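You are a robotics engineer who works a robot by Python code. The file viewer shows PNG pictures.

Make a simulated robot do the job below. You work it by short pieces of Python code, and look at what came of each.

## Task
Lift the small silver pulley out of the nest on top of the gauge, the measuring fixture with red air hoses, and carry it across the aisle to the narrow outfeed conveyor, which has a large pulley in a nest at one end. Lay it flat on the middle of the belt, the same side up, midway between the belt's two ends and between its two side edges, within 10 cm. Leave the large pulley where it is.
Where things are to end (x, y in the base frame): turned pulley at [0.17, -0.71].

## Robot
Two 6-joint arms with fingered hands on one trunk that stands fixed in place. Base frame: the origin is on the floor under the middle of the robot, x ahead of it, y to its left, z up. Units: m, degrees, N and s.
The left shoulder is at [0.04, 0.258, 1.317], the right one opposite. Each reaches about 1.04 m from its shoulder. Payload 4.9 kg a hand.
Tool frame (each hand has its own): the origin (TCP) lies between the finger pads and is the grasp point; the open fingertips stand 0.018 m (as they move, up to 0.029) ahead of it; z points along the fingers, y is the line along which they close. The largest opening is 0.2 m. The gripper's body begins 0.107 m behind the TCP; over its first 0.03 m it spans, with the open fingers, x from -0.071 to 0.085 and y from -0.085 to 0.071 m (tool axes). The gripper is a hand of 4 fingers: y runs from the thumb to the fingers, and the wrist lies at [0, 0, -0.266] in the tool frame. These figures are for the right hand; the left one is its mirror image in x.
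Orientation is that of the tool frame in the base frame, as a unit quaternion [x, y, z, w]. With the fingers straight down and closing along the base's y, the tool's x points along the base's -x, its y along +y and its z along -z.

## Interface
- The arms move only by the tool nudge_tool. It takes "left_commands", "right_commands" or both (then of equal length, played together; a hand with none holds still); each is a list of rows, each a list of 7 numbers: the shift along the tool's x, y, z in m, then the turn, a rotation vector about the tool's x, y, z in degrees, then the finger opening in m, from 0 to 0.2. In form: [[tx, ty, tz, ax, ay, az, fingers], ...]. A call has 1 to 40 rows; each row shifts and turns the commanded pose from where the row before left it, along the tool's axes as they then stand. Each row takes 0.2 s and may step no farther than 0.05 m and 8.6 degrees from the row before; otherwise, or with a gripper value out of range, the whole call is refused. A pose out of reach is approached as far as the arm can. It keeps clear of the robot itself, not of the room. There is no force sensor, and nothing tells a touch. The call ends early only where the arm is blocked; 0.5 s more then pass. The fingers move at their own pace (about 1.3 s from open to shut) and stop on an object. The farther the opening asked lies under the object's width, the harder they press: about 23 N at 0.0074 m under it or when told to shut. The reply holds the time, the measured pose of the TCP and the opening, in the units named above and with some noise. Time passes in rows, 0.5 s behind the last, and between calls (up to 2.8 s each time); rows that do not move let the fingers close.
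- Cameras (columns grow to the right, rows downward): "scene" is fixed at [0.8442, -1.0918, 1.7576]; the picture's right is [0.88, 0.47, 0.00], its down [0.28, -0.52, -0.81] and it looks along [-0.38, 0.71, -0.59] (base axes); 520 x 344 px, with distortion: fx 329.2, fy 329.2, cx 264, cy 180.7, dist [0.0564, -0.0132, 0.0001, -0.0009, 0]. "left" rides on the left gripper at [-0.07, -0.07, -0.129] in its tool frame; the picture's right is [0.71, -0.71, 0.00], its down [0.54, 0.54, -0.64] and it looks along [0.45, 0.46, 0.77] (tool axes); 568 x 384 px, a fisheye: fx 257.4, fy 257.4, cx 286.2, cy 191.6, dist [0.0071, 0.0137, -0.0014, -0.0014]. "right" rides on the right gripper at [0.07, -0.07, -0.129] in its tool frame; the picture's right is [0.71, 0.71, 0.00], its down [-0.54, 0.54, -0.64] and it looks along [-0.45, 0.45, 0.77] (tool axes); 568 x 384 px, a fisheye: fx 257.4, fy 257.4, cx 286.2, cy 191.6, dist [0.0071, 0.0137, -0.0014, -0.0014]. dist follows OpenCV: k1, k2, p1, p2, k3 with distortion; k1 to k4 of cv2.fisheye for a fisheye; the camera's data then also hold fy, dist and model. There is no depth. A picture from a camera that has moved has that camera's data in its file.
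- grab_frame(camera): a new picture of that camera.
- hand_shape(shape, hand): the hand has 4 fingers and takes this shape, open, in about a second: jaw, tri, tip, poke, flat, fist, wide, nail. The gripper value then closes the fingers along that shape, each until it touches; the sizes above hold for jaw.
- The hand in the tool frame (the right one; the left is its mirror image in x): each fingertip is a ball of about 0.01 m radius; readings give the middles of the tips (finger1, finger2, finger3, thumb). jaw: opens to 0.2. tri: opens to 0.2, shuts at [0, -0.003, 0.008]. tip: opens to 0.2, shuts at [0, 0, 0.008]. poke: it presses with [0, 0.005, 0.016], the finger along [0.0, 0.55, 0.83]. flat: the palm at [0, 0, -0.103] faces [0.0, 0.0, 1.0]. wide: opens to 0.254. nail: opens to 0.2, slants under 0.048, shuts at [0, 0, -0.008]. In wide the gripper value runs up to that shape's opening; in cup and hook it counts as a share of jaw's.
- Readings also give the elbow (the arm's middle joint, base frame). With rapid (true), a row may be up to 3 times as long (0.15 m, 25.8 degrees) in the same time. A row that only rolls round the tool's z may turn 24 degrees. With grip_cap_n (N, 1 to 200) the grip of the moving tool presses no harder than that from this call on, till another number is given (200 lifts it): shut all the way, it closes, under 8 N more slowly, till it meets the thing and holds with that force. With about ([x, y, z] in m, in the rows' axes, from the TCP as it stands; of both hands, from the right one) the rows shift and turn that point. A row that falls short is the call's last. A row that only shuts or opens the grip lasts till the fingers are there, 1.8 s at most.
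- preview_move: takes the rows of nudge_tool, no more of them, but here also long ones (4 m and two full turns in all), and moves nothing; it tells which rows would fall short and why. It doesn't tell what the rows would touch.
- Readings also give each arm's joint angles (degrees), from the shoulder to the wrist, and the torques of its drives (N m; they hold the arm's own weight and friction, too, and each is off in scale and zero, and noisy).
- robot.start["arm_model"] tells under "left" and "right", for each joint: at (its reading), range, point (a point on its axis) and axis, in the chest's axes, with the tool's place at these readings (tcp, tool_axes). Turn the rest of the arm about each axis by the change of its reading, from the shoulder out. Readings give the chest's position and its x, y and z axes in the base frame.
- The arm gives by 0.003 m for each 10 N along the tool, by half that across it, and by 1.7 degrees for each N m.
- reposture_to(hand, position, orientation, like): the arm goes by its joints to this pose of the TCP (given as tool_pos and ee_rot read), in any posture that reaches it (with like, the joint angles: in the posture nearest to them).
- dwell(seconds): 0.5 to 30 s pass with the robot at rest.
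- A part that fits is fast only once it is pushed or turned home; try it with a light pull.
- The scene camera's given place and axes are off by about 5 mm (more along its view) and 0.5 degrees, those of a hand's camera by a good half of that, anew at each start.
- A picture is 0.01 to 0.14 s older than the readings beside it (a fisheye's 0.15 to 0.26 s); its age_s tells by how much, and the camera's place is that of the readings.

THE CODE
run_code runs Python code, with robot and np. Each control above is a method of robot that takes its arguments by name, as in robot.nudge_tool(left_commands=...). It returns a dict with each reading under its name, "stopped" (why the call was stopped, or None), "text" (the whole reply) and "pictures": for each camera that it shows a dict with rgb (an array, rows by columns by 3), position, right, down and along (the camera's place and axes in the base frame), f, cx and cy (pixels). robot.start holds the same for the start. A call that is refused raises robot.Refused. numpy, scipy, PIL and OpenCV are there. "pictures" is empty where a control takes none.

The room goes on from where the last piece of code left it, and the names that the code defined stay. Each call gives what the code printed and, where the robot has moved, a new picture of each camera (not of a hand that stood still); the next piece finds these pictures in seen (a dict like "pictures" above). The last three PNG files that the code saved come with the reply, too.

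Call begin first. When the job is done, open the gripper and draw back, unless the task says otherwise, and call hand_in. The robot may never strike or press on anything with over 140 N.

Request:
begin()

```text
The code runs in /workdir/runs/start0.
time_s: 0.0
left_tool_pos: [0.3294, 0.3645, 1.3362]
left_ee_rot: [0.001, 1.0, -0.001, -0.002]
left_width: 0.1998
left_shape: jaw
left_fingertips: [[-0.1094, 0.0005, 0.0085], [0.0009, 0.1098, 0.0093], [0.1097, 0.0002, 0.0083], [0.0001, -0.1101, 0.0078]]
left_joint angles: [24.2, 143.5, 0.0, 124.0, -65.5, 104.0, -103.3]
left_joint torques: [4.33, 13.33, 0.24, -10.98, 0.06, 0.11, -0.03]
left_elbow: [-0.0517, 0.4789, 1.6057]
right_tool_pos: [0.4377, -0.4984, 1.3371]
right_ee_rot: [0.26, 0.966, 0.0, 0.0]
right_width: 0.1999
right_shape: jaw
right_fingertips: [[0.1096, 0.0002, 0.008], [0.0002, 0.1098, 0.0082], [-0.1094, 0.0, 0.0079], [0.0002, -0.1099, 0.0084]]
right_joint angles: [7.2, 134.3, 0.0, 100.2, -80.6, 109.5, 92.0]
right_joint torques: [12.59, 16.46, -0.37, -10.06, 0.2, 0.09, -0.16]
right_elbow: [0.0423, -0.5234, 1.5782]
chest position: [-0.0006, -0.001, 1.317]
chest axes: [[1.0, 0.0, 0.0], [0.0, 1.0, 0.0], [0.0, 0.0, 1.0]]
at 0 s; pictures: scene, right, left
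```

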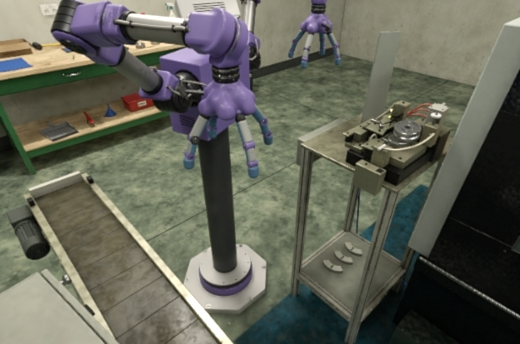

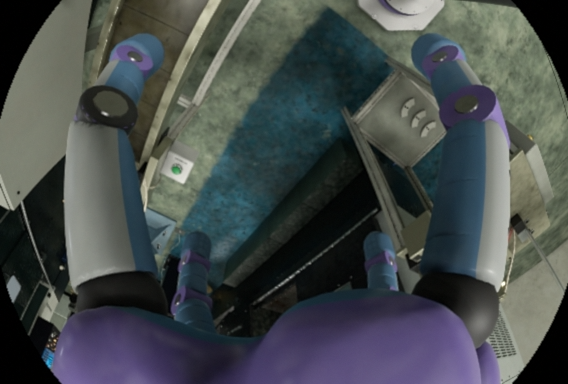

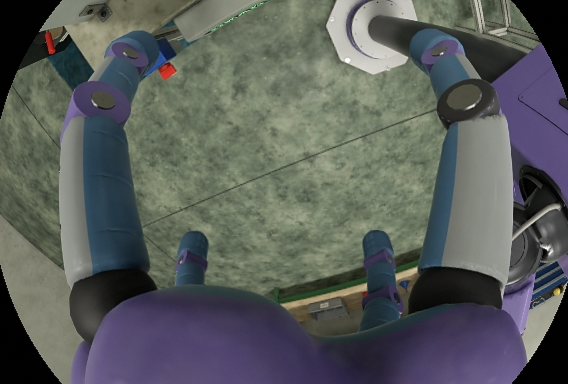

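```python
from PIL import Image
import cv2, json
print(robot.start.keys())
for k,p in robot.start['pictures'].items():
    print(k,{a:b for a,b in p.items() if a!='rgb'})
print(robot.start['arm_model'])
def save(rgb,name,s=3,box=None):
    im=Image.fromarray(np.asarray(rgb).astype(np.uint8))
    if box: im=im.crop(box)
    im=im.resize((int(im.width*s),int(im.height*s)),Image.LANCZOS); im.save(name)
P=robot.start['pictures']
save(P['scene']['rgb'],'a.png',3)
save(P['scene']['rgb'],'b.png',7,(320,70,480,210))
save(P['right']['rgb'],'c.png',2.5)
```

```text
dict_keys(['stopped', 'text', 'time_s', 'left_tool_pos', 'left_ee_rot', 'left_width', 'left_shape', 'left_fingertips', 'left_joint angles', 'left_joint torques', 'left_elbow', 'right_tool_pos', 'right_ee_rot', 'right_width', 'right_shape', 'right_fingertips', 'right_joint angles', 'right_joint torques', 'right_elbow', 'chest position', 'chest axes', 'pictures', 'arm_model'])
scene {'position': array([ 0.8442, -1.0918,  1.7576]), 'right': array([0.8837, 0.4681, 0.    ]), 'down': array([ 0.2762, -0.5214, -0.8074]), 'along': array([-0.3779,  0.7135, -0.59  ]), 'f': 329.2, 'cx': 264.0, 'cy': 180.7, 'fy': 329.2, 'dist': array([ 0.0564, -0.0132,  0.0001, -0.0009,  0.    ]), 'model': 'radial', 'age_s': 0.13}
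right {'position': array([ 0.3426, -0.5237,  1.4653]), 'right': array([-0.2581,  0.9661,  0.0017]), 'down': array([0.7401, 0.1966, 0.6431]), 'along': array([ 0.621 ,  0.1672, -0.7658]), 'f': 257.4, 'cx': 286.2, 'cy': 191.6, 'fy': 257.4, 'dist': array([ 0.0071,  0.0137, -0.0014, -0.0014]), 'model': 'fisheye', 'age_s': 0.23}
left {'position': array([0.3983, 0.2951, 1.4662]), 'right': array([-0.7083, -0.7059,  0.0035]), 'down': array([-0.5386,  0.5436,  0.6438]), 'along': array([-0.4564,  0.4541, -0.7652]), 'f': 257.4, 'cx': 286.2, 'cy': 191.6, 'fy': 257.4, 'dist': array([ 0.0071,  0.0137, -0.0014, -0.0014]), 'model': 'fisheye', 'age_s': 0.187}
{'left': {'at': [24.15, 143.5, 0.0, 124.0, -65.49, 104.02, -103.26], 'range': [[-66.0, 170.0], [-23.0, 147.0], [0.0, 0.0], [2.0, 144.0], [-164.0, 164.0], [-164.0, 164.0], [-172.0, 172.0]], 'point': [[0.04, 0.1816, 0.0], [0.04, 0.2581, 0.0], [0.0032, 0.3247, 0.0821], [-0.0528, 0.4801, 0.2871], [0.0747, 0.4539, 0.3055], [0.3291, 0.3639, 0.2863], [0.3289, 0.3638, 0.2313]], 'axis': [[0.0, -1.0, 0.0], [0.9125, 0.0, 0.4092], [0.0, 0.0, 0.0], [0.2434, 0.8039, -0.5427], [-0.9404, 0.3326, 0.071], [-0.1958, 0.8436, 0.5], [0.0029, 0.0009, 1.0]], 'slides': [False, False, False, False, False, False, False], 'tcp': [0.3283, 0.3636, 0.0206], 'tool_axes': [[-1.0, 0.0016, 0.0029], [0.0016, 1.0, -0.0009], [-0.0029, -0.0009, -1.0]]}, 'right': {'at': [7.21, 134.3, 0.0, 100.21, -80.55, 109.55, 92.03], 'range': [[-66.0, 170.0], [-23.0, 147.0], [0.0, 0.0], [2.0, 144.0], [-164.0, 164.0], [-164.0, 164.0], [-172.0, 172.0]], 'point': [[0.04, -0.1817, 0.0], [0.04, -0.2581, 0.0], [0.0302, -0.3383, 0.0776], [0.0398, -0.5252, 0.2626], [0.169, -0.5321, 0.2858], [0.4374, -0.4978, 0.286], [0.4374, -0.4978, 0.231]], 'axis': [[0.0, -1.0, 0.0], [-0.9921, 0.0, -0.1255],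 [0.0, 0.0, 0.0], [-0.0898, 0.6984, 0.7101], [0.9919, 0.1268, 0.0008], [0.4069, 0.7644, -0.5001], [0.0, 0.0001, -1.0]], 'slides': [False, False, False, False, False, False, False], 'tcp': [0.4374, -0.4978, 0.0203], 'tool_axes': [[-0.8656, 0.5008, 0.0], [0.5008, 0.8656, 0.0001], [0.0, 0.0001, -1.0]]}}
at 0 s; pictures: a.png, b.png, c.png
```

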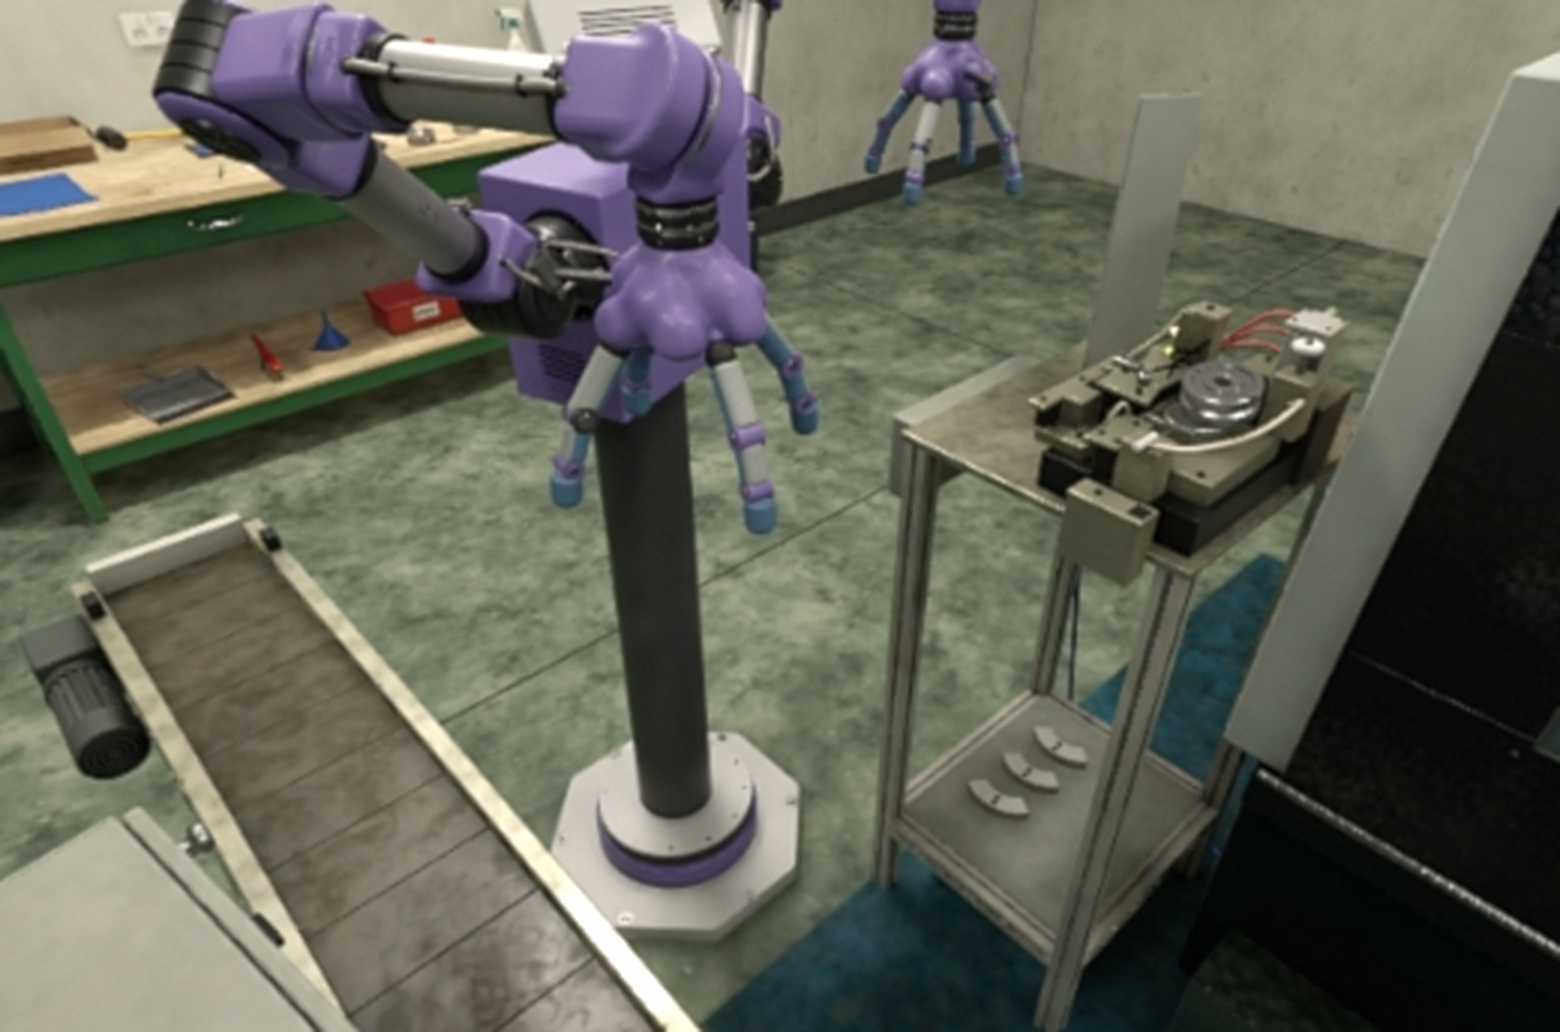

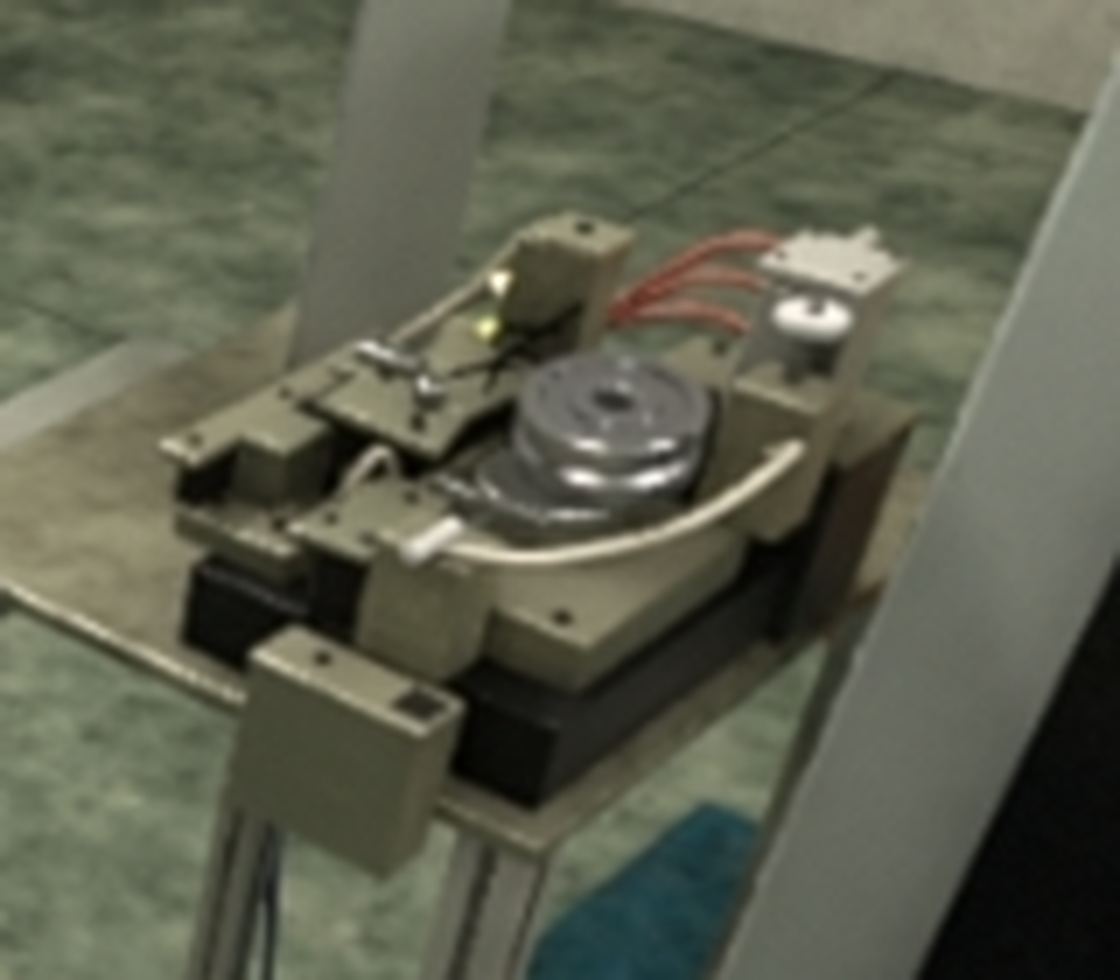

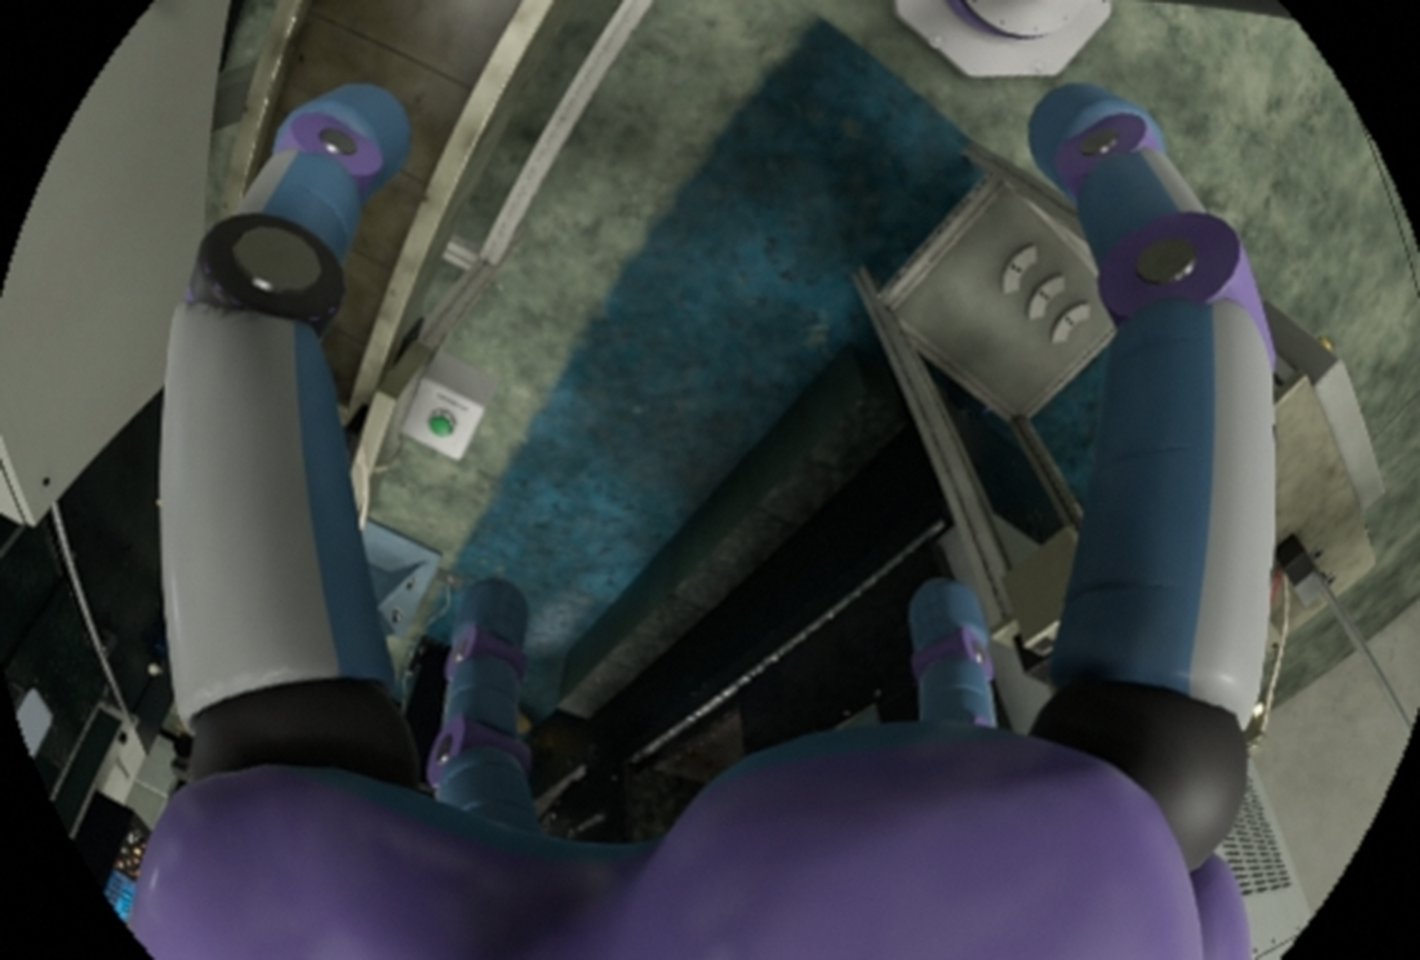

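```python
from scipy.spatial.transform import Rotation as Rot, Slerp
np.set_printoptions(precision=4,suppress=True,linewidth=160)
def K(p): return np.array([[p['f'],0,p['cx']],[0,p['fy'],p['cy']],[0,0,1.]])
def CR(p): return np.stack([p['right'],p['down'],p['along']],1)
def ray(p,u,v):
    pt=np.array([[[u,v]]],float)
    if p['model']=='fisheye':
        x=(u-p['cx'])/p['f'];y=(v-p['cy'])/p['fy'];td=np.hypot(x,y);k=p['dist'];t=td
        for i in range(30): t=td/(1+k[0]*t**2+k[1]*t**4+k[2]*t**6+k[3]*t**8)
        d=np.array([np.sin(t)*x/max(td,1e-9),np.sin(t)*y/max(td,1e-9),np.cos(t)])
    else:
        n=cv2.undistortPoints(pt,K(p),np.array(p['dist']))[0,0]; d=np.array([n[0],n[1],1.])
    d=CR(p)@d
    return np.array(p['position']),d/np.linalg.norm(d)
def proj(p,X):
    X=np.atleast_2d(X).astype(float); c=(X-p['position'])@CR(p)
    if p['model']=='fisheye':
        r=np.hypot(c[:,0],c[:,1]);t=np.arctan2(r,c[:,2]);k=p['dist'];td=t*(1+k[0]*t**2+k[1]*t**4+k[2]*t**6+k[3]*t**8)
        return np.stack([p['cx']+p['f']*td*c[:,0]/np.maximum(r,1e-9),p['cy']+p['fy']*td*c[:,1]/np.maximum(r,1e-9)],1)
    return cv2.projectPoints(c,np.zeros(3),np.zeros(3),K(p),np.array(p['dist']))[0][:,0]
def onz(p,u,v,z):
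    o,d=ray(p,u,v); return o+d*(z-o[2])/d[2]
def tri(obs):
    A=np.zeros((3,3));b=np.zeros(3);R=[]
    for p,u,v in obs:
        o,d=ray(p,u,v);M=np.eye(3)-np.outer(d,d);A+=M;b+=M@o;R.append((o,M))
    X=np.linalg.solve(A,b)
    return X,[round(float(np.linalg.norm(M@(X-o))),4) for o,M in R]
S=P['scene'];R0=P['right'];L0=P['left']
print('foot',onz(S,295,295,0), onz(S,350,344,0))
for z in (1.0,1.05,1.1,1.15,1.2,1.25): print(z,onz(S,407,127,z),onz(S,302,144,z),onz(S,397,191,z))
print('shelf arc',tri([(S,332,266),(R0,1017/2.5,268/2.5)]),tri([(S,353,248),(R0,1070/2.5,322/2.5)]))
print('machine corner',tri([(S,420,257),(R0,940/2.5,523/2.5)]))
for z in (.6,.7,.8,.9): print(z,onz(S,35,198,z),onz(S,82,179,z),proj(S,[.17,-.71,z]),proj(R0,[.17,-.71,z]))
```

```text
foot [0.4396 0.0771 0.    ] [ 0.8166 -0.0573  0.    ]
1.0 [0.7742 0.5548 1.    ] [0.3795 0.1588 1.    ] [ 0.8257 -0.0017  1.    ]
1.05 [0.7789 0.4461 1.05  ] [0.4102 0.0763 1.05  ] [ 0.8269 -0.0736  1.05  ]
1.1 [0.7835 0.3374 1.1   ] [ 0.4408 -0.0063  1.1   ] [ 0.8281 -0.1456  1.1   ]
1.15 [0.7881 0.2287 1.15  ] [ 0.4715 -0.0888  1.15  ] [ 0.8293 -0.2175  1.15  ]
1.2 [0.7927 0.1201 1.2   ] [ 0.5022 -0.1713  1.2   ] [ 0.8306 -0.2895  1.2   ]
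1.25 [0.7973 0.0114 1.25  ] [ 0.5328 -0.2539  1.25  ] [ 0.8318 -0.3614  1.25  ]
shelf arc (array([0.6052, 0.2203, 0.2165]), [0.0068, 0.0068]) (array([0.6749, 0.4154, 0.2183]), [0.0079, 0.0079])
machine corner (array([0.9856, 0.0653, 0.6622]), [0.0051, 0.0051])
0.6 [-0.9221 -0.415   0.6   ] [-0.8545 -0.1796  0.6   ] [[148.4486 332.7874]] [[239.843  -52.4782]]
0.7 [-0.7696 -0.4735  0.7   ] [-0.7077 -0.2584  0.7   ] [[142.6971 316.9074]] [[233.7726 -60.1257]]
0.8 [-0.617  -0.5319  0.8   ] [-0.561  -0.3372  0.8   ] [[136.3071 299.3904]] [[225.9251 -69.7812]]
0.9 [-0.4644 -0.5904  0.9   ] [-0.4142 -0.416   0.9   ] [[129.1578 279.9549]] [[215.4361 -82.2846]]
at 0 s; pictures: none, as the robot has not moved
```

```python
last=dict(robot.start)
cmd={h:[np.array(last[h+'_tool_pos']),Rot.from_quat(last[h+'_ee_rot']),0.2] for h in('left','right')}
def meas(h): return np.array(last[h+'_tool_pos']),Rot.from_quat(last[h+'_ee_rot'])
def rows_to(p0,r0,p1,r1,w,step=0.03,astep=6.0):
    d=np.array(p1)-p0; rv=(r0.inv()*r1).as_rotvec()
    n=int(max(1,np.ceil(np.linalg.norm(d)/step),np.ceil(np.degrees(np.linalg.norm(rv))/astep)))
    rows=[];r=r0
    for i in range(n):
        rows.append([*map(float,r.inv().apply(d/n)),*map(float,np.degrees(rv/n)),float(w)])
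        r=r*Rot.from_rotvec(rv/n)
    return rows
def report(h):
    p,r=meas(h)
    print(h,'t',last['time_s'],'pos',p,'z',r.as_matrix()[:,2],'y',r.as_matrix()[:,1],'w',last[h+'_width'],'q',last[h+'_joint angles'],'stopped',last['stopped'])
def do(h,rows,**kw):
    global last
    for i in range(0,len(rows),40):
        res=robot.nudge_tool(**{h+'_commands':rows[i:i+40]},**kw)
        last.update(res)
        if res['stopped']: print('STOP',res['stopped']);print(res['text']);break
    report(h)
    return res
def goto(h,p,r=None,w=None,step=0.03,astep=6.0,preview=False,**kw):
    p0,r0,w0=cmd[h]
    if r is None: r=r0
    if w is None: w=w0
    if p is None: p=p0
    rows=rows_to(p0,r0,p,r,w,step,astep)
    if preview:
        print(robot.preview_move(**{h+'_commands':rows[:40]})['text']);return
    res=do(h,rows,**kw)
    cmd[h]=[np.array(p,float),r,w]
    pm,rm=meas(h)
    e=np.linalg.norm(pm-p);ea=np.degrees((rm.inv()*r).magnitude())
    print('  err',pm-p,round(ea,2))
    if res['stopped'] or e>0.01: cmd[h]=[pm,rm,w]
    return res
# model
AM=robot.start['arm_model'];CH=np.array([0,0,1.317])
def fk(h,q,allp=False):
    m=AM[h];R=np.eye(3);t=np.zeros(3);pts=[]
    for i in range(7):
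        a=np.array(m['axis'][i]);pt=np.array(m['point'][i])
        pts.append(R@pt+t+CH)
        if np.linalg.norm(a)<.5: continue
        Ri=Rot.from_rotvec(a/np.linalg.norm(a)*np.radians(q[i]-m['at'][i])).as_matrix()
        t=t+R@(pt-Ri@pt);R=R@Ri
    p=R@np.array(m['tcp'])+t+CH; Rt=R@np.array(m['tool_axes']).T
    return (p,Rt,pts) if allp else (p,Rt)
from scipy.optimize import least_squares
def ik(h,p,r,q0):
    idx=[0,1,3,4,5,6];rg=np.array(AM[h]['range'])[idx]
    def full(x):
        q=np.zeros(7);q[idx]=x;return q
    def f(x):
        pp,RR=fk(h,full(x));return np.r_[pp-p,0.3*(r.inv()*Rot.from_matrix(RR)).as_rotvec()]
    s=least_squares(f,np.clip(np.array(q0,float)[idx],rg[:,0]+.1,rg[:,1]-.1),bounds=(rg[:,0],rg[:,1]))
    return full(s.x),float(np.linalg.norm(s.fun))
def Rz(a): return Rot.from_euler('z',a,degrees=True)
def tilt(az,a): # lean the fingers (tool z) toward azimuth az by a
    return Rot.from_rotvec(np.radians(a)*np.array([np.sin(np.radians(az)),-np.cos(np.radians(az)),0]))
D=Rot.from_quat([0,1,0,0])
print(tilt(0,30).apply([0,0,-1]))
def grab(c):
    r=robot.grab_frame(camera=c); return r['pictures'][c]
p0,r0,_=cmd['left']
goto('left',p0+[0,0,0.03],Rz(100)*D,astep=8)
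goto('left',p0+[0,0,0.06],tilt(-20,20)*Rz(200)*D,astep=8)
L1=grab('left');save(L1['rgb'],'a.png',2.5)
```

```text
[ 0.5    0.    -0.866]
left t 3.2 pos [0.327  0.3652 1.3669] z [ 0.0005 -0.0056 -1.    ] y [-0.9839 -0.1788  0.0005] w 0.1999 q [24.8, 146.8, 0.0, 120.6, -63.6, 107.2, -7.7] stopped None
  err [-0.0024  0.0007  0.0007] 0.44
left t 6.3 pos [0.3283 0.3644 1.3968] z [ 0.3233 -0.1184 -0.9389] y [ 0.3089 -0.9246  0.2229] w 0.1999 q [44.3, 124.6, 0.0, 125.8, -77.1, 108.6, 105.6] stopped None
  err [-0.0011 -0.0001  0.0006] 0.29
at 6 s; pictures: scene, left, a.png
```

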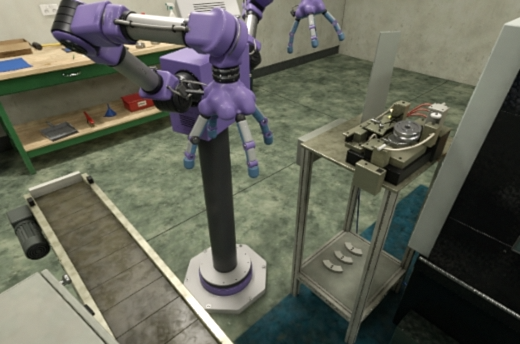

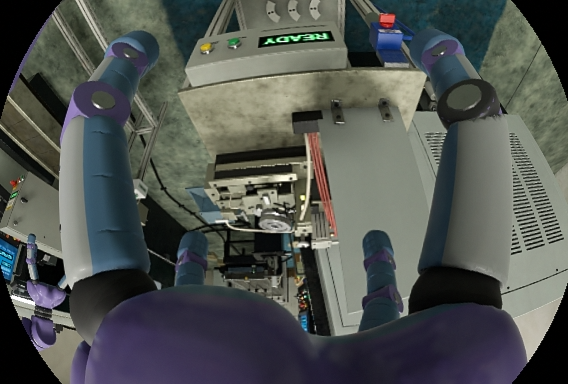

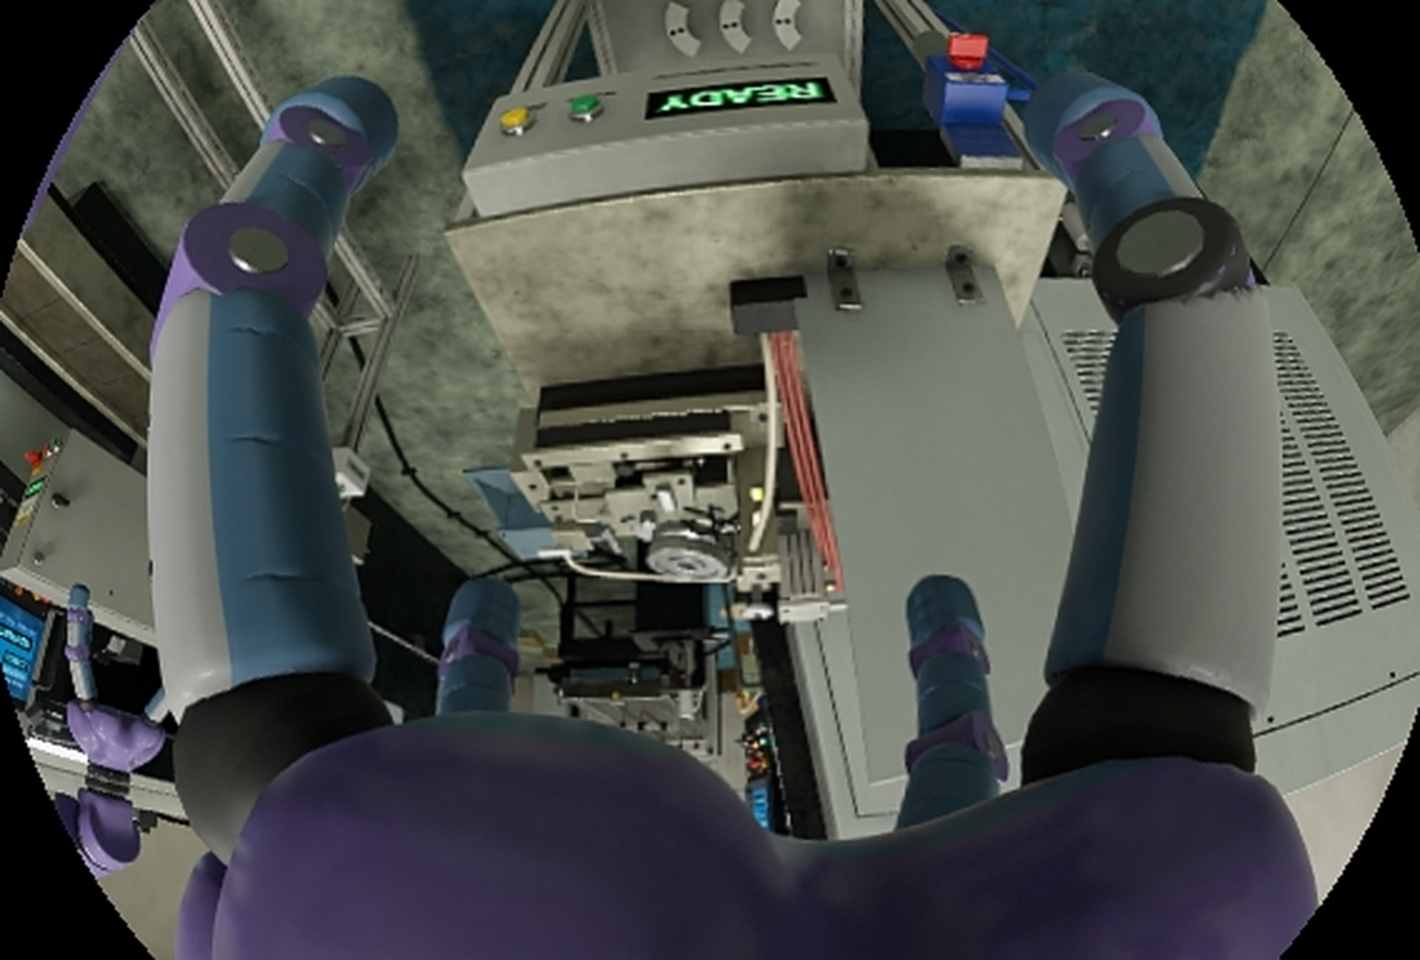

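```python
save(L1['rgb'],'a.png',8,(200,130,360,270))
print('pulley',tri([(S,320+615/7,70+400/7),(L1,688/2.5,563/2.5)]))
print('table corner',tri([(S,302,144),(L1,447/2.5,231/2.5)]))
print('shield top a',tri([(S,1141/3,96/3),(L1,868/2.5,783/2.5)]))
for z in (1.05,): 
    for uv in [(447,231),(1063,180),(805,272),(995,268)]: print(uv,onz(L1,uv[0]/2.5,uv[1]/2.5,z))
```

```text
pulley (array([0.798 , 0.1214, 1.2036]), [0.0044, 0.0044])
table corner (array([0.4063, 0.0861, 1.044 ]), [0.0002, 0.0002])
shield top a (array([0.5955, 0.3392, 1.4645]), [0.0051, 0.0051])
(447, 231) [0.4033 0.0906 1.05  ]
(1063, 180) [0.5685 0.5873 1.05  ]
(805, 272) [0.5919 0.344  1.05  ]
(995, 268) [0.6532 0.515  1.05  ]
at 6 s; pictures: a.png
```

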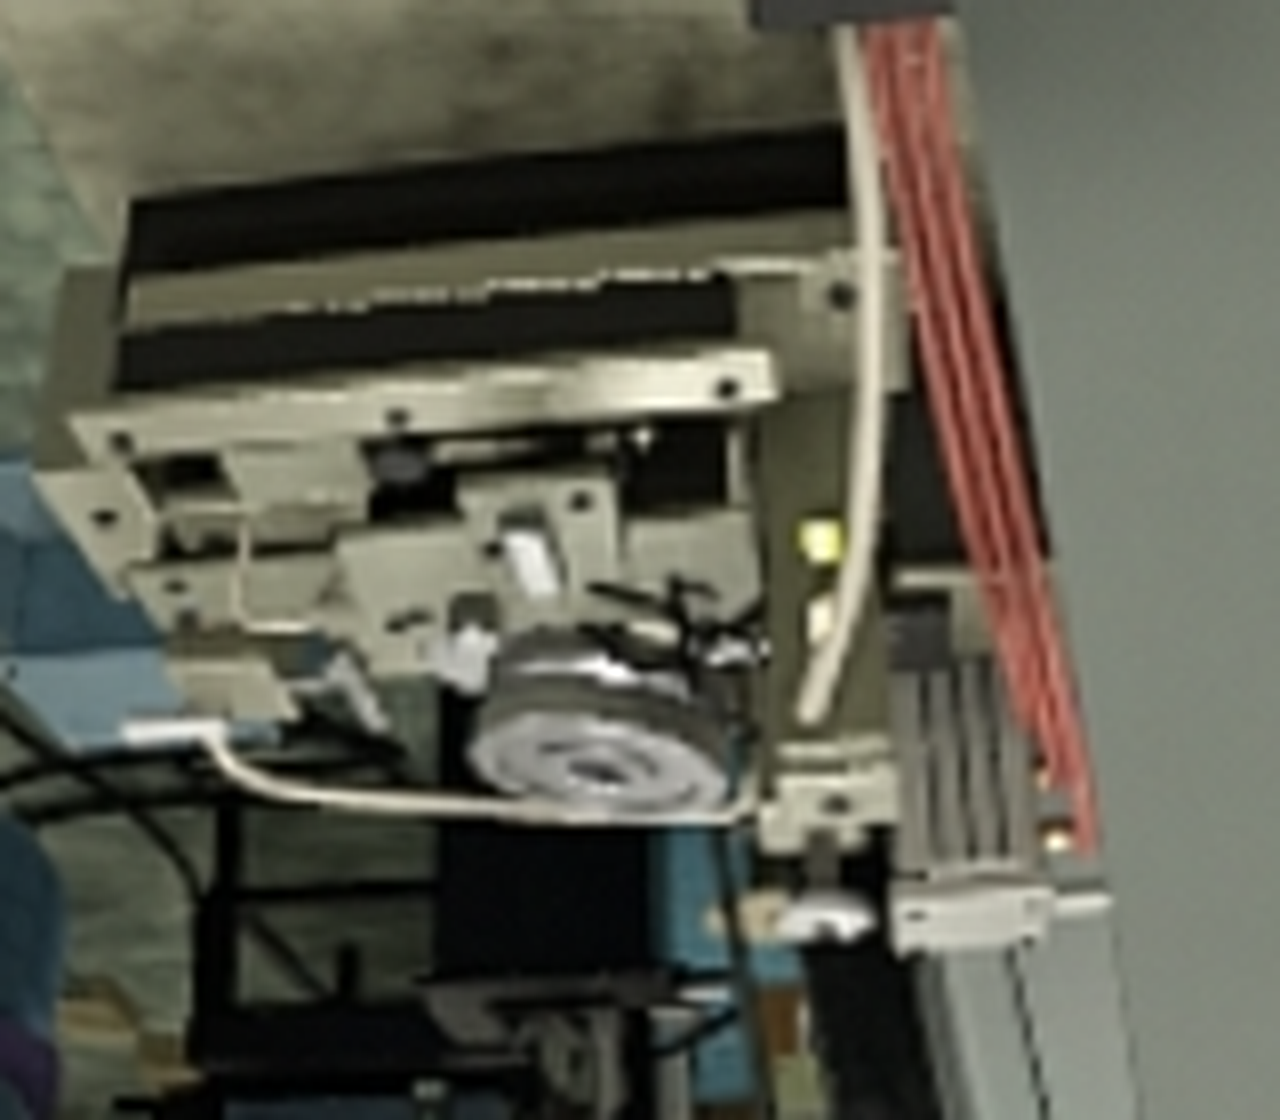

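```python
for uv in [(860,350),(560,700),(820,20)]: print(uv,onz(R0,uv[0]/2.5,uv[1]/2.5,0))
for uv in [(940,523),(635,760)]: print(uv,onz(R0,uv[0]/2.5,uv[1]/2.5,0.66))
print(onz(S,420,257,.66),onz(S,519,318,.66))
for z in (0.66,0.7): print(onz(S,409,245,z),onz(S,428,256,z))
PC=np.array([0.798,0.121,1.19])
q0=last['right_joint angles']
for az in (27,):
  for a in (0,10,15,20,25,30,40):
    for yaw in (0,):
        for dz in (0,0.08):
            r=tilt(az,a)*Rz(yaw)*D
            q,e=ik('right',PC+[0,0,dz],r,[60,90,0,40,-80,100,60]);print(az,a,yaw,dz,q.round(0),round(e,4),fk('right',q,True)[2][3])
for a in (0,5,10):
    q,e=ik('left',PC,tilt(-10,a)*Rz(200)*D,last['left_joint angles']);print('left',a,q.round(0),round(e,4),fk('left',q,True)[2][3])
```

```text
(860, 350) [1.0088 0.0475 0.    ]
(560, 700) [ 2.9791 -0.5482  0.    ]
(820, 20) [ 0.2641 -0.316   0.    ]
(940, 523) [0.9918 0.0728 0.66  ]
(635, 760) [ 2.0789 -0.2991  0.66  ]
[0.984  0.0605 0.66  ] [ 1.3199 -0.0681  0.66  ]
[0.9332 0.1101 0.66  ] [1.0127 0.0825 0.66  ]
[0.9299 0.0663 0.7   ] [1.0066 0.0397 0.7   ]
27 0 0 0 [  92.  -16.    0.    2. -164.   88.   75.] 0.24 [ 0.3982 -0.1581  1.3614]
27 0 0 0.08 [  98.  -16.    0.    2. -164.   93.   77.] 0.2466 [ 0.3914 -0.1576  1.3988]
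27 10 0 0 [  92.  -16.    0.    2. -164.   84.   73.] 0.2091 [ 0.3978 -0.1571  1.3627]
27 10 0 0.08 [  98.  -16.    0.    2. -164.   88.   75.] 0.2154 [ 0.391  -0.1573  1.4004]
27 15 0 0 [  92.  -16.    0.    2. -164.   81.   72.] 0.1947 [ 0.3975 -0.1562  1.3633]
27 15 0 0.08 [  98.  -16.    0.    2. -164.   86.   74.] 0.2007 [ 0.3906 -0.1567  1.4011]
27 20 0 0 [  92.  -16.    0.    2. -164.   79.   72.] 0.1814 [ 0.3971 -0.155   1.3637]
27 20 0 0.08 [  98.  -16.    0.    2. -164.   83.   73.] 0.187 [ 0.3903 -0.1559  1.4017]
27 25 0 0 [  92.  -16.    0.    2. -164.   76.   71.] 0.1696 [ 0.3966 -0.1535  1.3639]
27 25 0 0.08 [  98.  -16.    0.    2. -164.   81.   73.] 0.1744 [ 0.3898 -0.1548  1.4022]
27 30 0 0 [  92.  -17.    0.    2. -164.   74.   71.] 0.1596 [ 0.3961 -0.1517  1.364 ]
27 30 0 0.08 [  99.  -16.    0.    2. -164.   79.   73.] 0.1635 [ 0.3893 -0.1534  1.4025]
27 40 0 0 [  92.  -17.    0.    2. -164.   68.   72.] 0.1463 [ 0.3947 -0.1471  1.3634]
27 40 0 0.08 [  99.  -17.    0.    2. -164.   73.   73.] 0.1479 [ 0.3882 -0.1497  1.4026]
left 0 [-23. 147.   0. 106.  -5.  37.  79.] 0.3112 [0.1907 0.4614 1.5932]
left 5 [-22. 147.   0. 107.  -1.  32.  76.] 0.2988 [0.1891 0.4614 1.5941]
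left 10 [-22. 147.   0. 109.   3.  28.  73.] 0.2867 [0.188  0.4614 1.5947]
at 6 s; pictures: none, as the robot has not moved
```

```python
rng=np.random.default_rng(0)
def ikall(h,p,r,n=25):
    rg=np.array(AM[h]['range']);out=[];best=9
    for i in range(n):
        q,e=ik(h,np.array(p),r,rng.uniform(rg[:,0],rg[:,1]))
        best=min(best,e)
        if e<1e-3 and not any(np.abs(q-o).max()<2 for o in out): out.append(q)
    return out,best
for a in (10,20,25,30,40):
    sols,b=ikall('right',PC,tilt(27,a)*D)
    print(a,round(b,4))
    for q in sols: print('   ',q.round(0),fk('right',q,True)[2][3])
for a in (0,5,10):
    sols,b=ikall('left',PC,tilt(-10,a)*Rz(200)*D)
    print('L',a,round(b,4))
    for q in sols: print('   ',q.round(0),fk('left',q,True)[2][3])
```

```text
10 0.0443
20 0.032
25 0.0378
30 0.0491
40 0.0616
L 0 0.0067
L 5 0.0
    [ 84. -11.   0.  32. 122. 144.  63.] [0.4083 0.19   1.3114]
    [  84.  -11.    0.   32.   56. -144.   -3.] [0.4083 0.19   1.3113]
L 10 0.0
    [  77.  -11.    0.   45.   57. -148.   -1.] [0.4041 0.1868 1.2655]
    [ 77. -11.   0.  45. 117. 148.  59.] [0.4041 0.1868 1.2656]
at 6 s; pictures: none, as the robot has not moved
```

```python
def wrist(h,q): return fk(h,q,True)[2][5]
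for T in ([0.798,0.121,1.19],[0.798,0.121,1.25]):
    T=np.array(T);res=[]
    for q2 in (-22.5,-21,-19):
      best=None
      for q1 in np.arange(50,115,0.5):
        for q4 in np.arange(3,70,1.0):
            w=wrist('right',[q1,q2,0,q4,0,0,0]);d=T-w;L=np.linalg.norm(d)
            if abs(L-0.266)<0.002:
                a=np.degrees(np.arccos(-d[2]/L))
                if best is None or a<best[0]: best=(round(a,1),round(np.degrees(np.arctan2(d[1],d[0])),1),q1,q2,q4,w)
      print(T,best)
```

```text
[0.798 0.121 1.19 ] (np.float64(21.8), np.float64(57.1), np.float64(97.0), -22.5, np.float64(5.0), array([0.744 , 0.0375, 1.4385]))
[0.798 0.121 1.19 ] (np.float64(24.7), np.float64(66.0), np.float64(96.5), -21, np.float64(5.0), array([0.7525, 0.0187, 1.4332]))
[0.798 0.121 1.19 ] (np.float64(29.6), np.float64(75.1), np.float64(94.5), -19, np.float64(7.0), array([ 0.7639, -0.0067,  1.4228]))
[0.798 0.121 1.25 ] (np.float64(23.4), np.float64(52.0), np.float64(100.0), -22.5, np.float64(8.0), array([0.7325, 0.0372, 1.4956]))
[0.798 0.121 1.25 ] (np.float64(25.9), np.float64(61.1), np.float64(99.5), -21, np.float64(8.0), array([0.7414, 0.0185, 1.4908]))
[0.798 0.121 1.25 ] (np.float64(30.4), np.float64(70.8), np.float64(97.5), -19, np.float64(10.0), array([ 0.7534, -0.0072,  1.4811]))
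at 6 s; pictures: none, as the robot has not moved
```

```python
p0,r0,_=cmd['right']
goto('right',p0,Rz(120)*r0,astep=8)
goto('right',p0,Rz(205)*r0,astep=8)
R1=grab('right');save(R1['rgb'],'a.png',2.5)
goto('right',p0,Rz(255)*r0,astep=8)
R2=grab('right');save(R2['rgb'],'b.png',2.5)
```

```text
right t 9.7 pos [ 0.4382 -0.4985  1.3368] z [ 0.0042  0.0014 -1.    ] y [-1.     -0.0057 -0.0042] w 0.1999 q [7.4, 134.0, 0.0, 100.3, -80.8, 109.6, -28.2] stopped None
  err [ 0.0005 -0.0001 -0.0003] 0.52
right t 12.2 pos [ 0.4383 -0.4985  1.3372] z [ 0.004  -0.0002 -1.    ] y [-0.0839 -0.9965 -0.0002] w 0.1999 q [7.4, 134.2, 0.0, 100.3, -80.7, 109.4, -112.9] stopped None
  err [ 0.0006 -0.0001  0.0001] 0.39
right t 14.1 pos [ 0.4383 -0.4983  1.3372] z [ 0.0015 -0.0037 -1.    ] y [ 0.7061 -0.7081  0.0037] w 0.1999 q [7.2, 134.4, 0.0, 100.3, -80.6, 109.4, -162.8] stopped None
  err [0.0006 0.0001 0.0001] 0.23
at 14 s; pictures: scene, right, a.png, b.png
```

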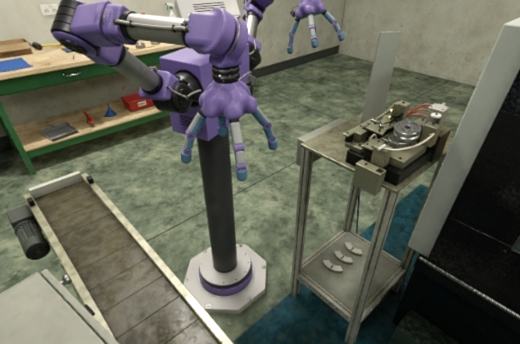

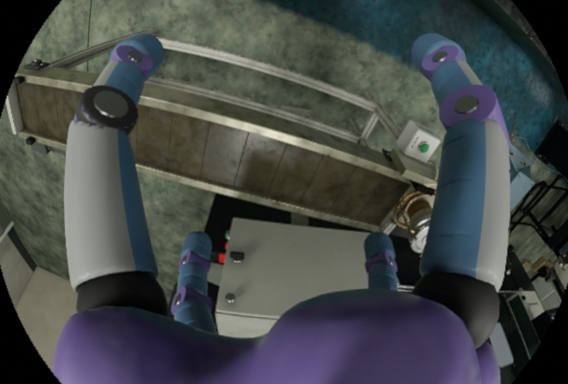

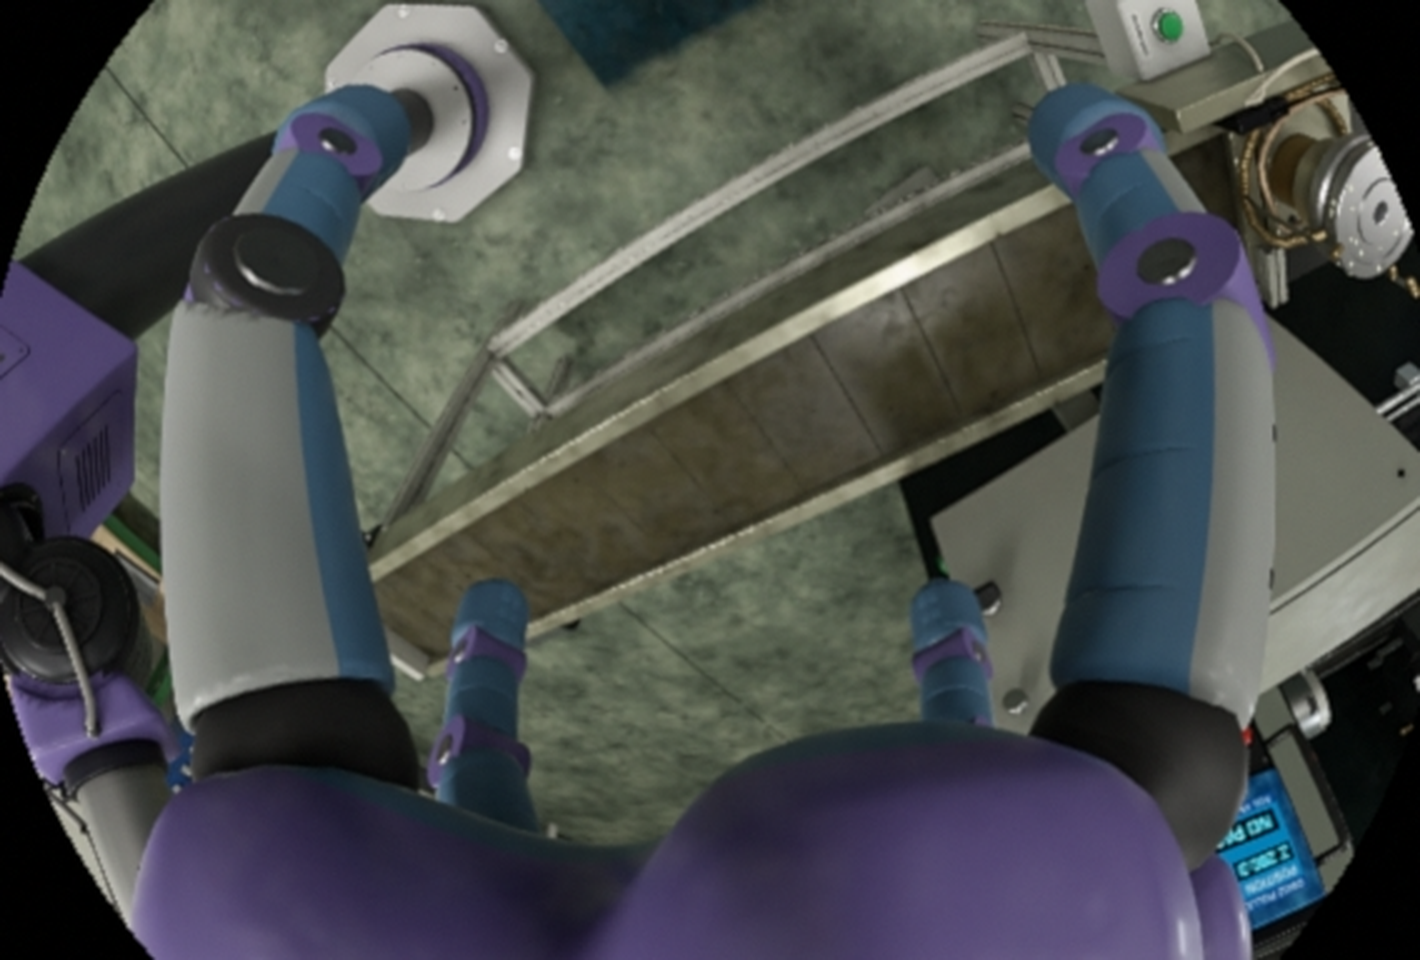

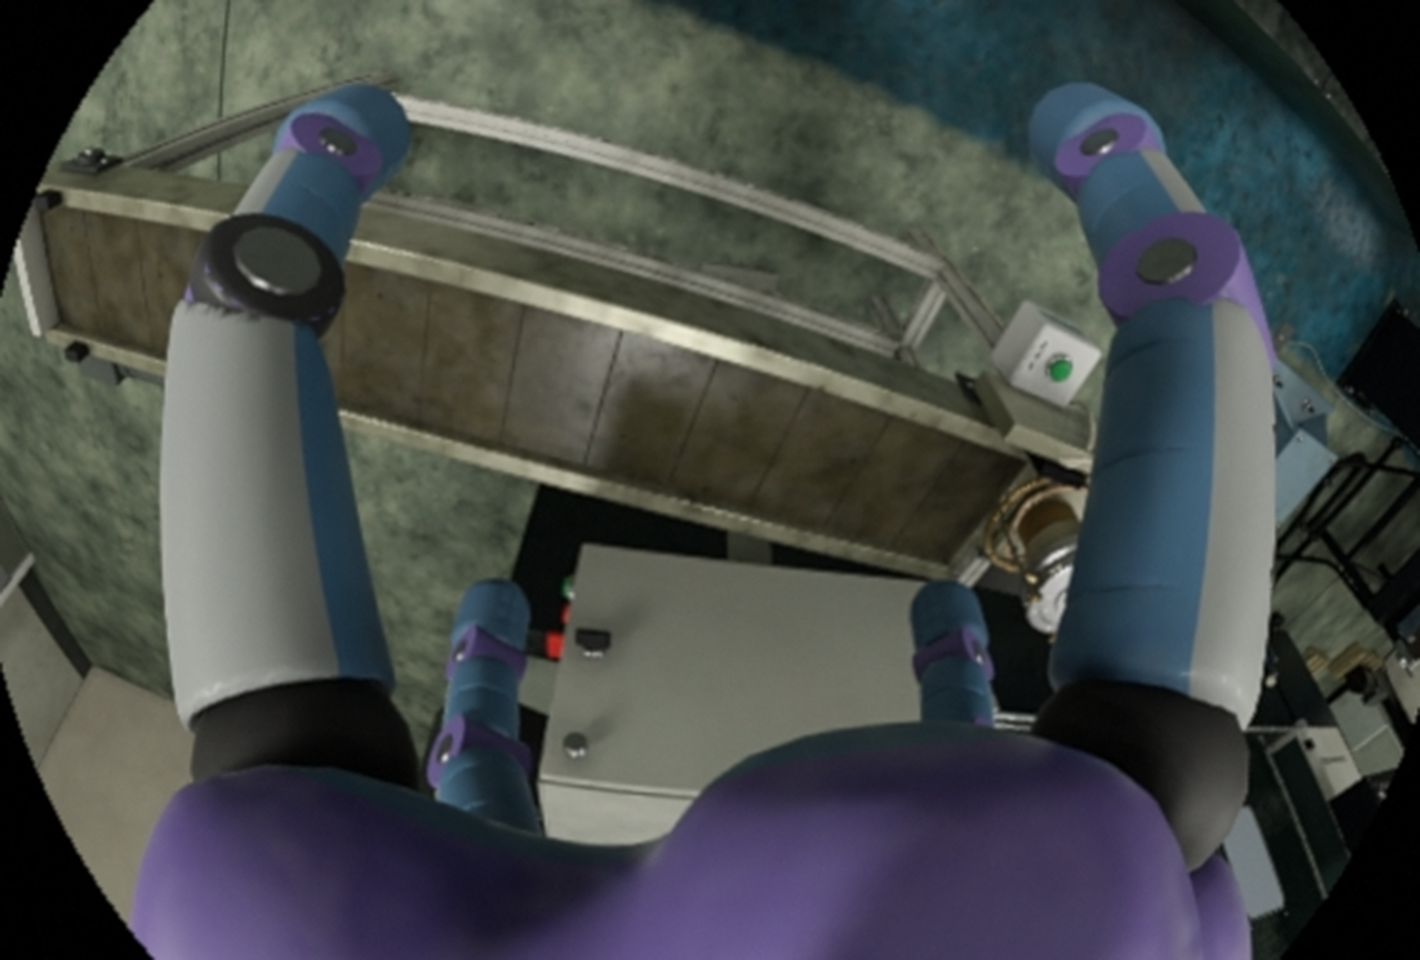

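```python
print('sensor near',tri([(S,269/3,538/3),(R2,47/2.5,200/2.5)]))
print('sensor far',tri([(S,92/3,604/3),(R2,77/2.5,352/2.5)]))
print('belt end far',tri([(S,105/3,597/3),(R2,57/2.5,322/2.5)]))
print('cab knob',tri([(S,197/3,838/3),(R2,575/2.5,745/2.5),(R1,1015/2.5,700/2.5)]))
print('cab top corner',tri([(S,138/3,810/3),(R2,540/2.5,775/2.5)]))
print('cab low corner',tri([(R1,930/2.5,518/2.5),(R2,582/2.5,545/2.5)]))
def ortho(p,z,x0,x1,y0,y1,s=600):
    xs=np.arange(x0,x1,1/s);ys=np.arange(y1,y0,-1/s)
    X,Y=np.meshgrid(xs,ys);uv=proj(p,np.stack([X.ravel(),Y.ravel(),np.full(X.size,z)],1)).astype(np.float32)
    return cv2.remap(np.asarray(p['rgb']).astype(np.uint8),uv[:,0].reshape(X.shape),uv[:,1].reshape(X.shape),cv2.INTER_CUBIC)
ims=[ortho(p,0.8,-0.7,1.0,-1.1,-0.3) for p in (S,R2)]
save(np.vstack(ims),'a.png',1.3)
```

```text
sensor near (array([-0.3407, -0.4263,  0.9296]), [0.0002, 0.0002])
sensor far (array([-0.4072, -0.6301,  0.9321]), [0.0017, 0.0017])
belt end far (array([-0.4664, -0.5918,  0.8989]), [0.0035, 0.0035])
cab knob (array([ 0.3229, -0.9088,  1.2218]), [0.006, 0.0092, 0.0131])
cab top corner (array([ 0.285 , -0.9172,  1.245 ]), [0.0006, 0.0006])
cab low corner (array([ 0.2277, -1.1115,  0.7778]), [0.001, 0.001])
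at 14 s; pictures: a.png
```

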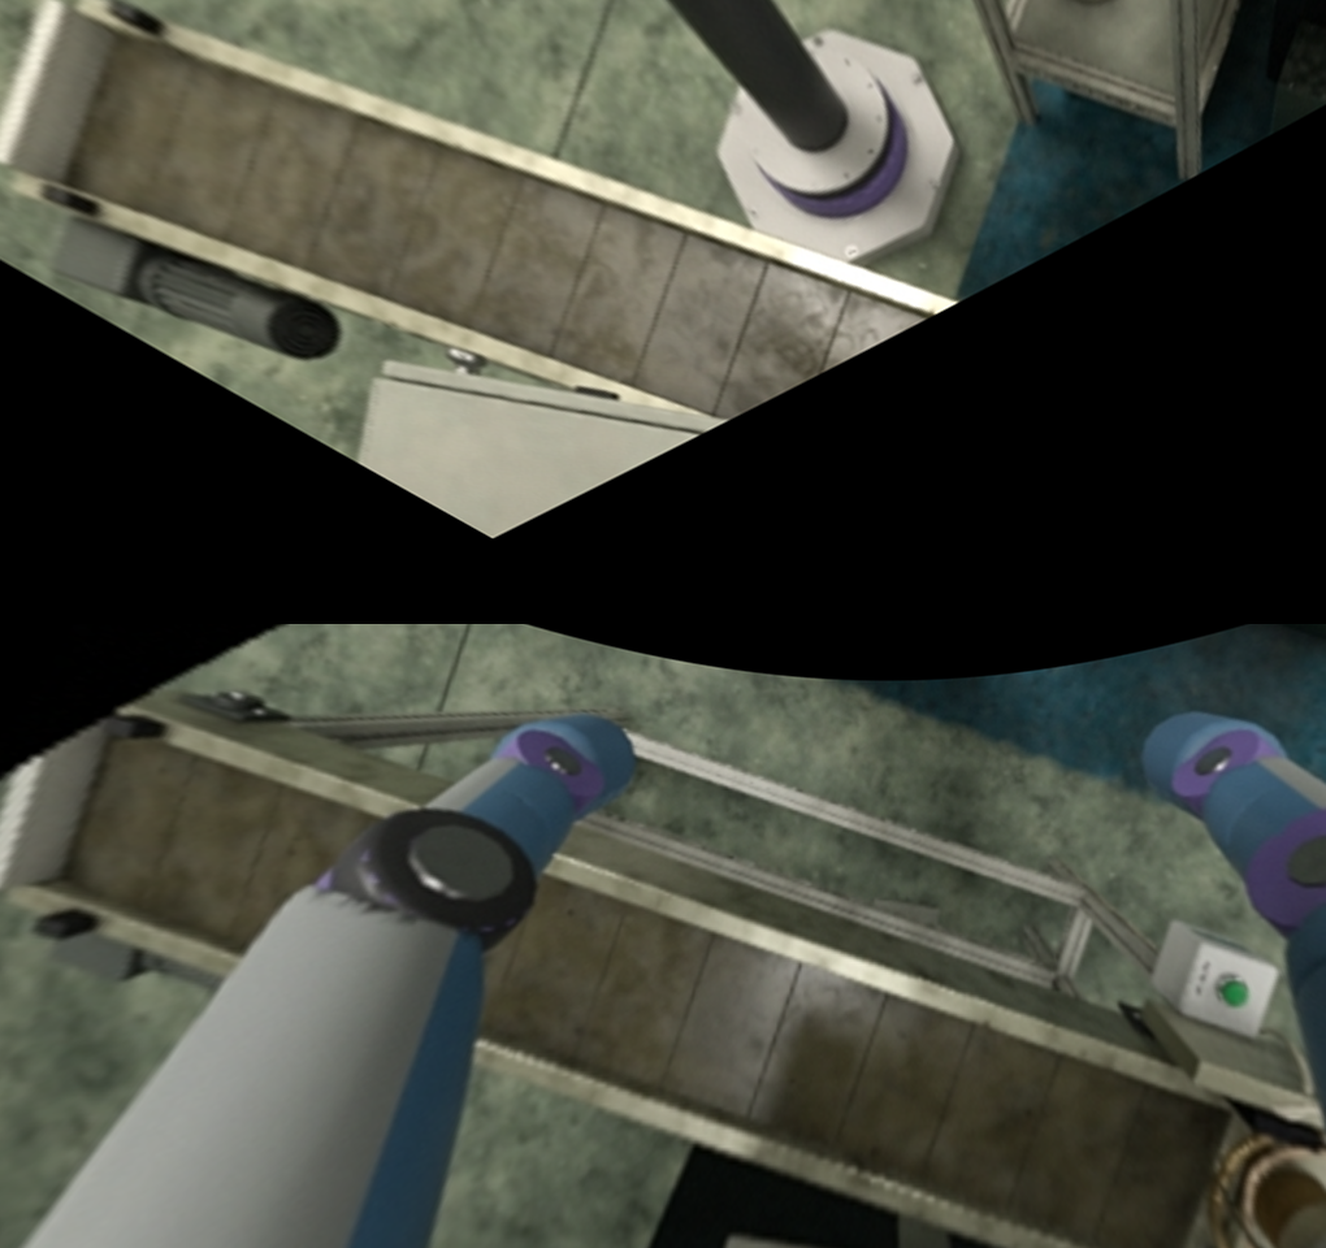

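```python
def mark(im,x,y,x0,y1,s,c=(255,0,0)):
    cv2.drawMarker(im,(int((x-x0)*s),int((y1-y)*s)),c,cv2.MARKER_CROSS,14,1)
ims=[ortho(p,0.90,-0.6,1.0,-1.05,-0.35) for p in (S,R2,R1)]
for im in ims: mark(im,.17,-.71,-0.6,-0.35,600)
save(np.vstack(ims),'a.png',1.2)
```

```text
at 14 s; pictures: a.png
```

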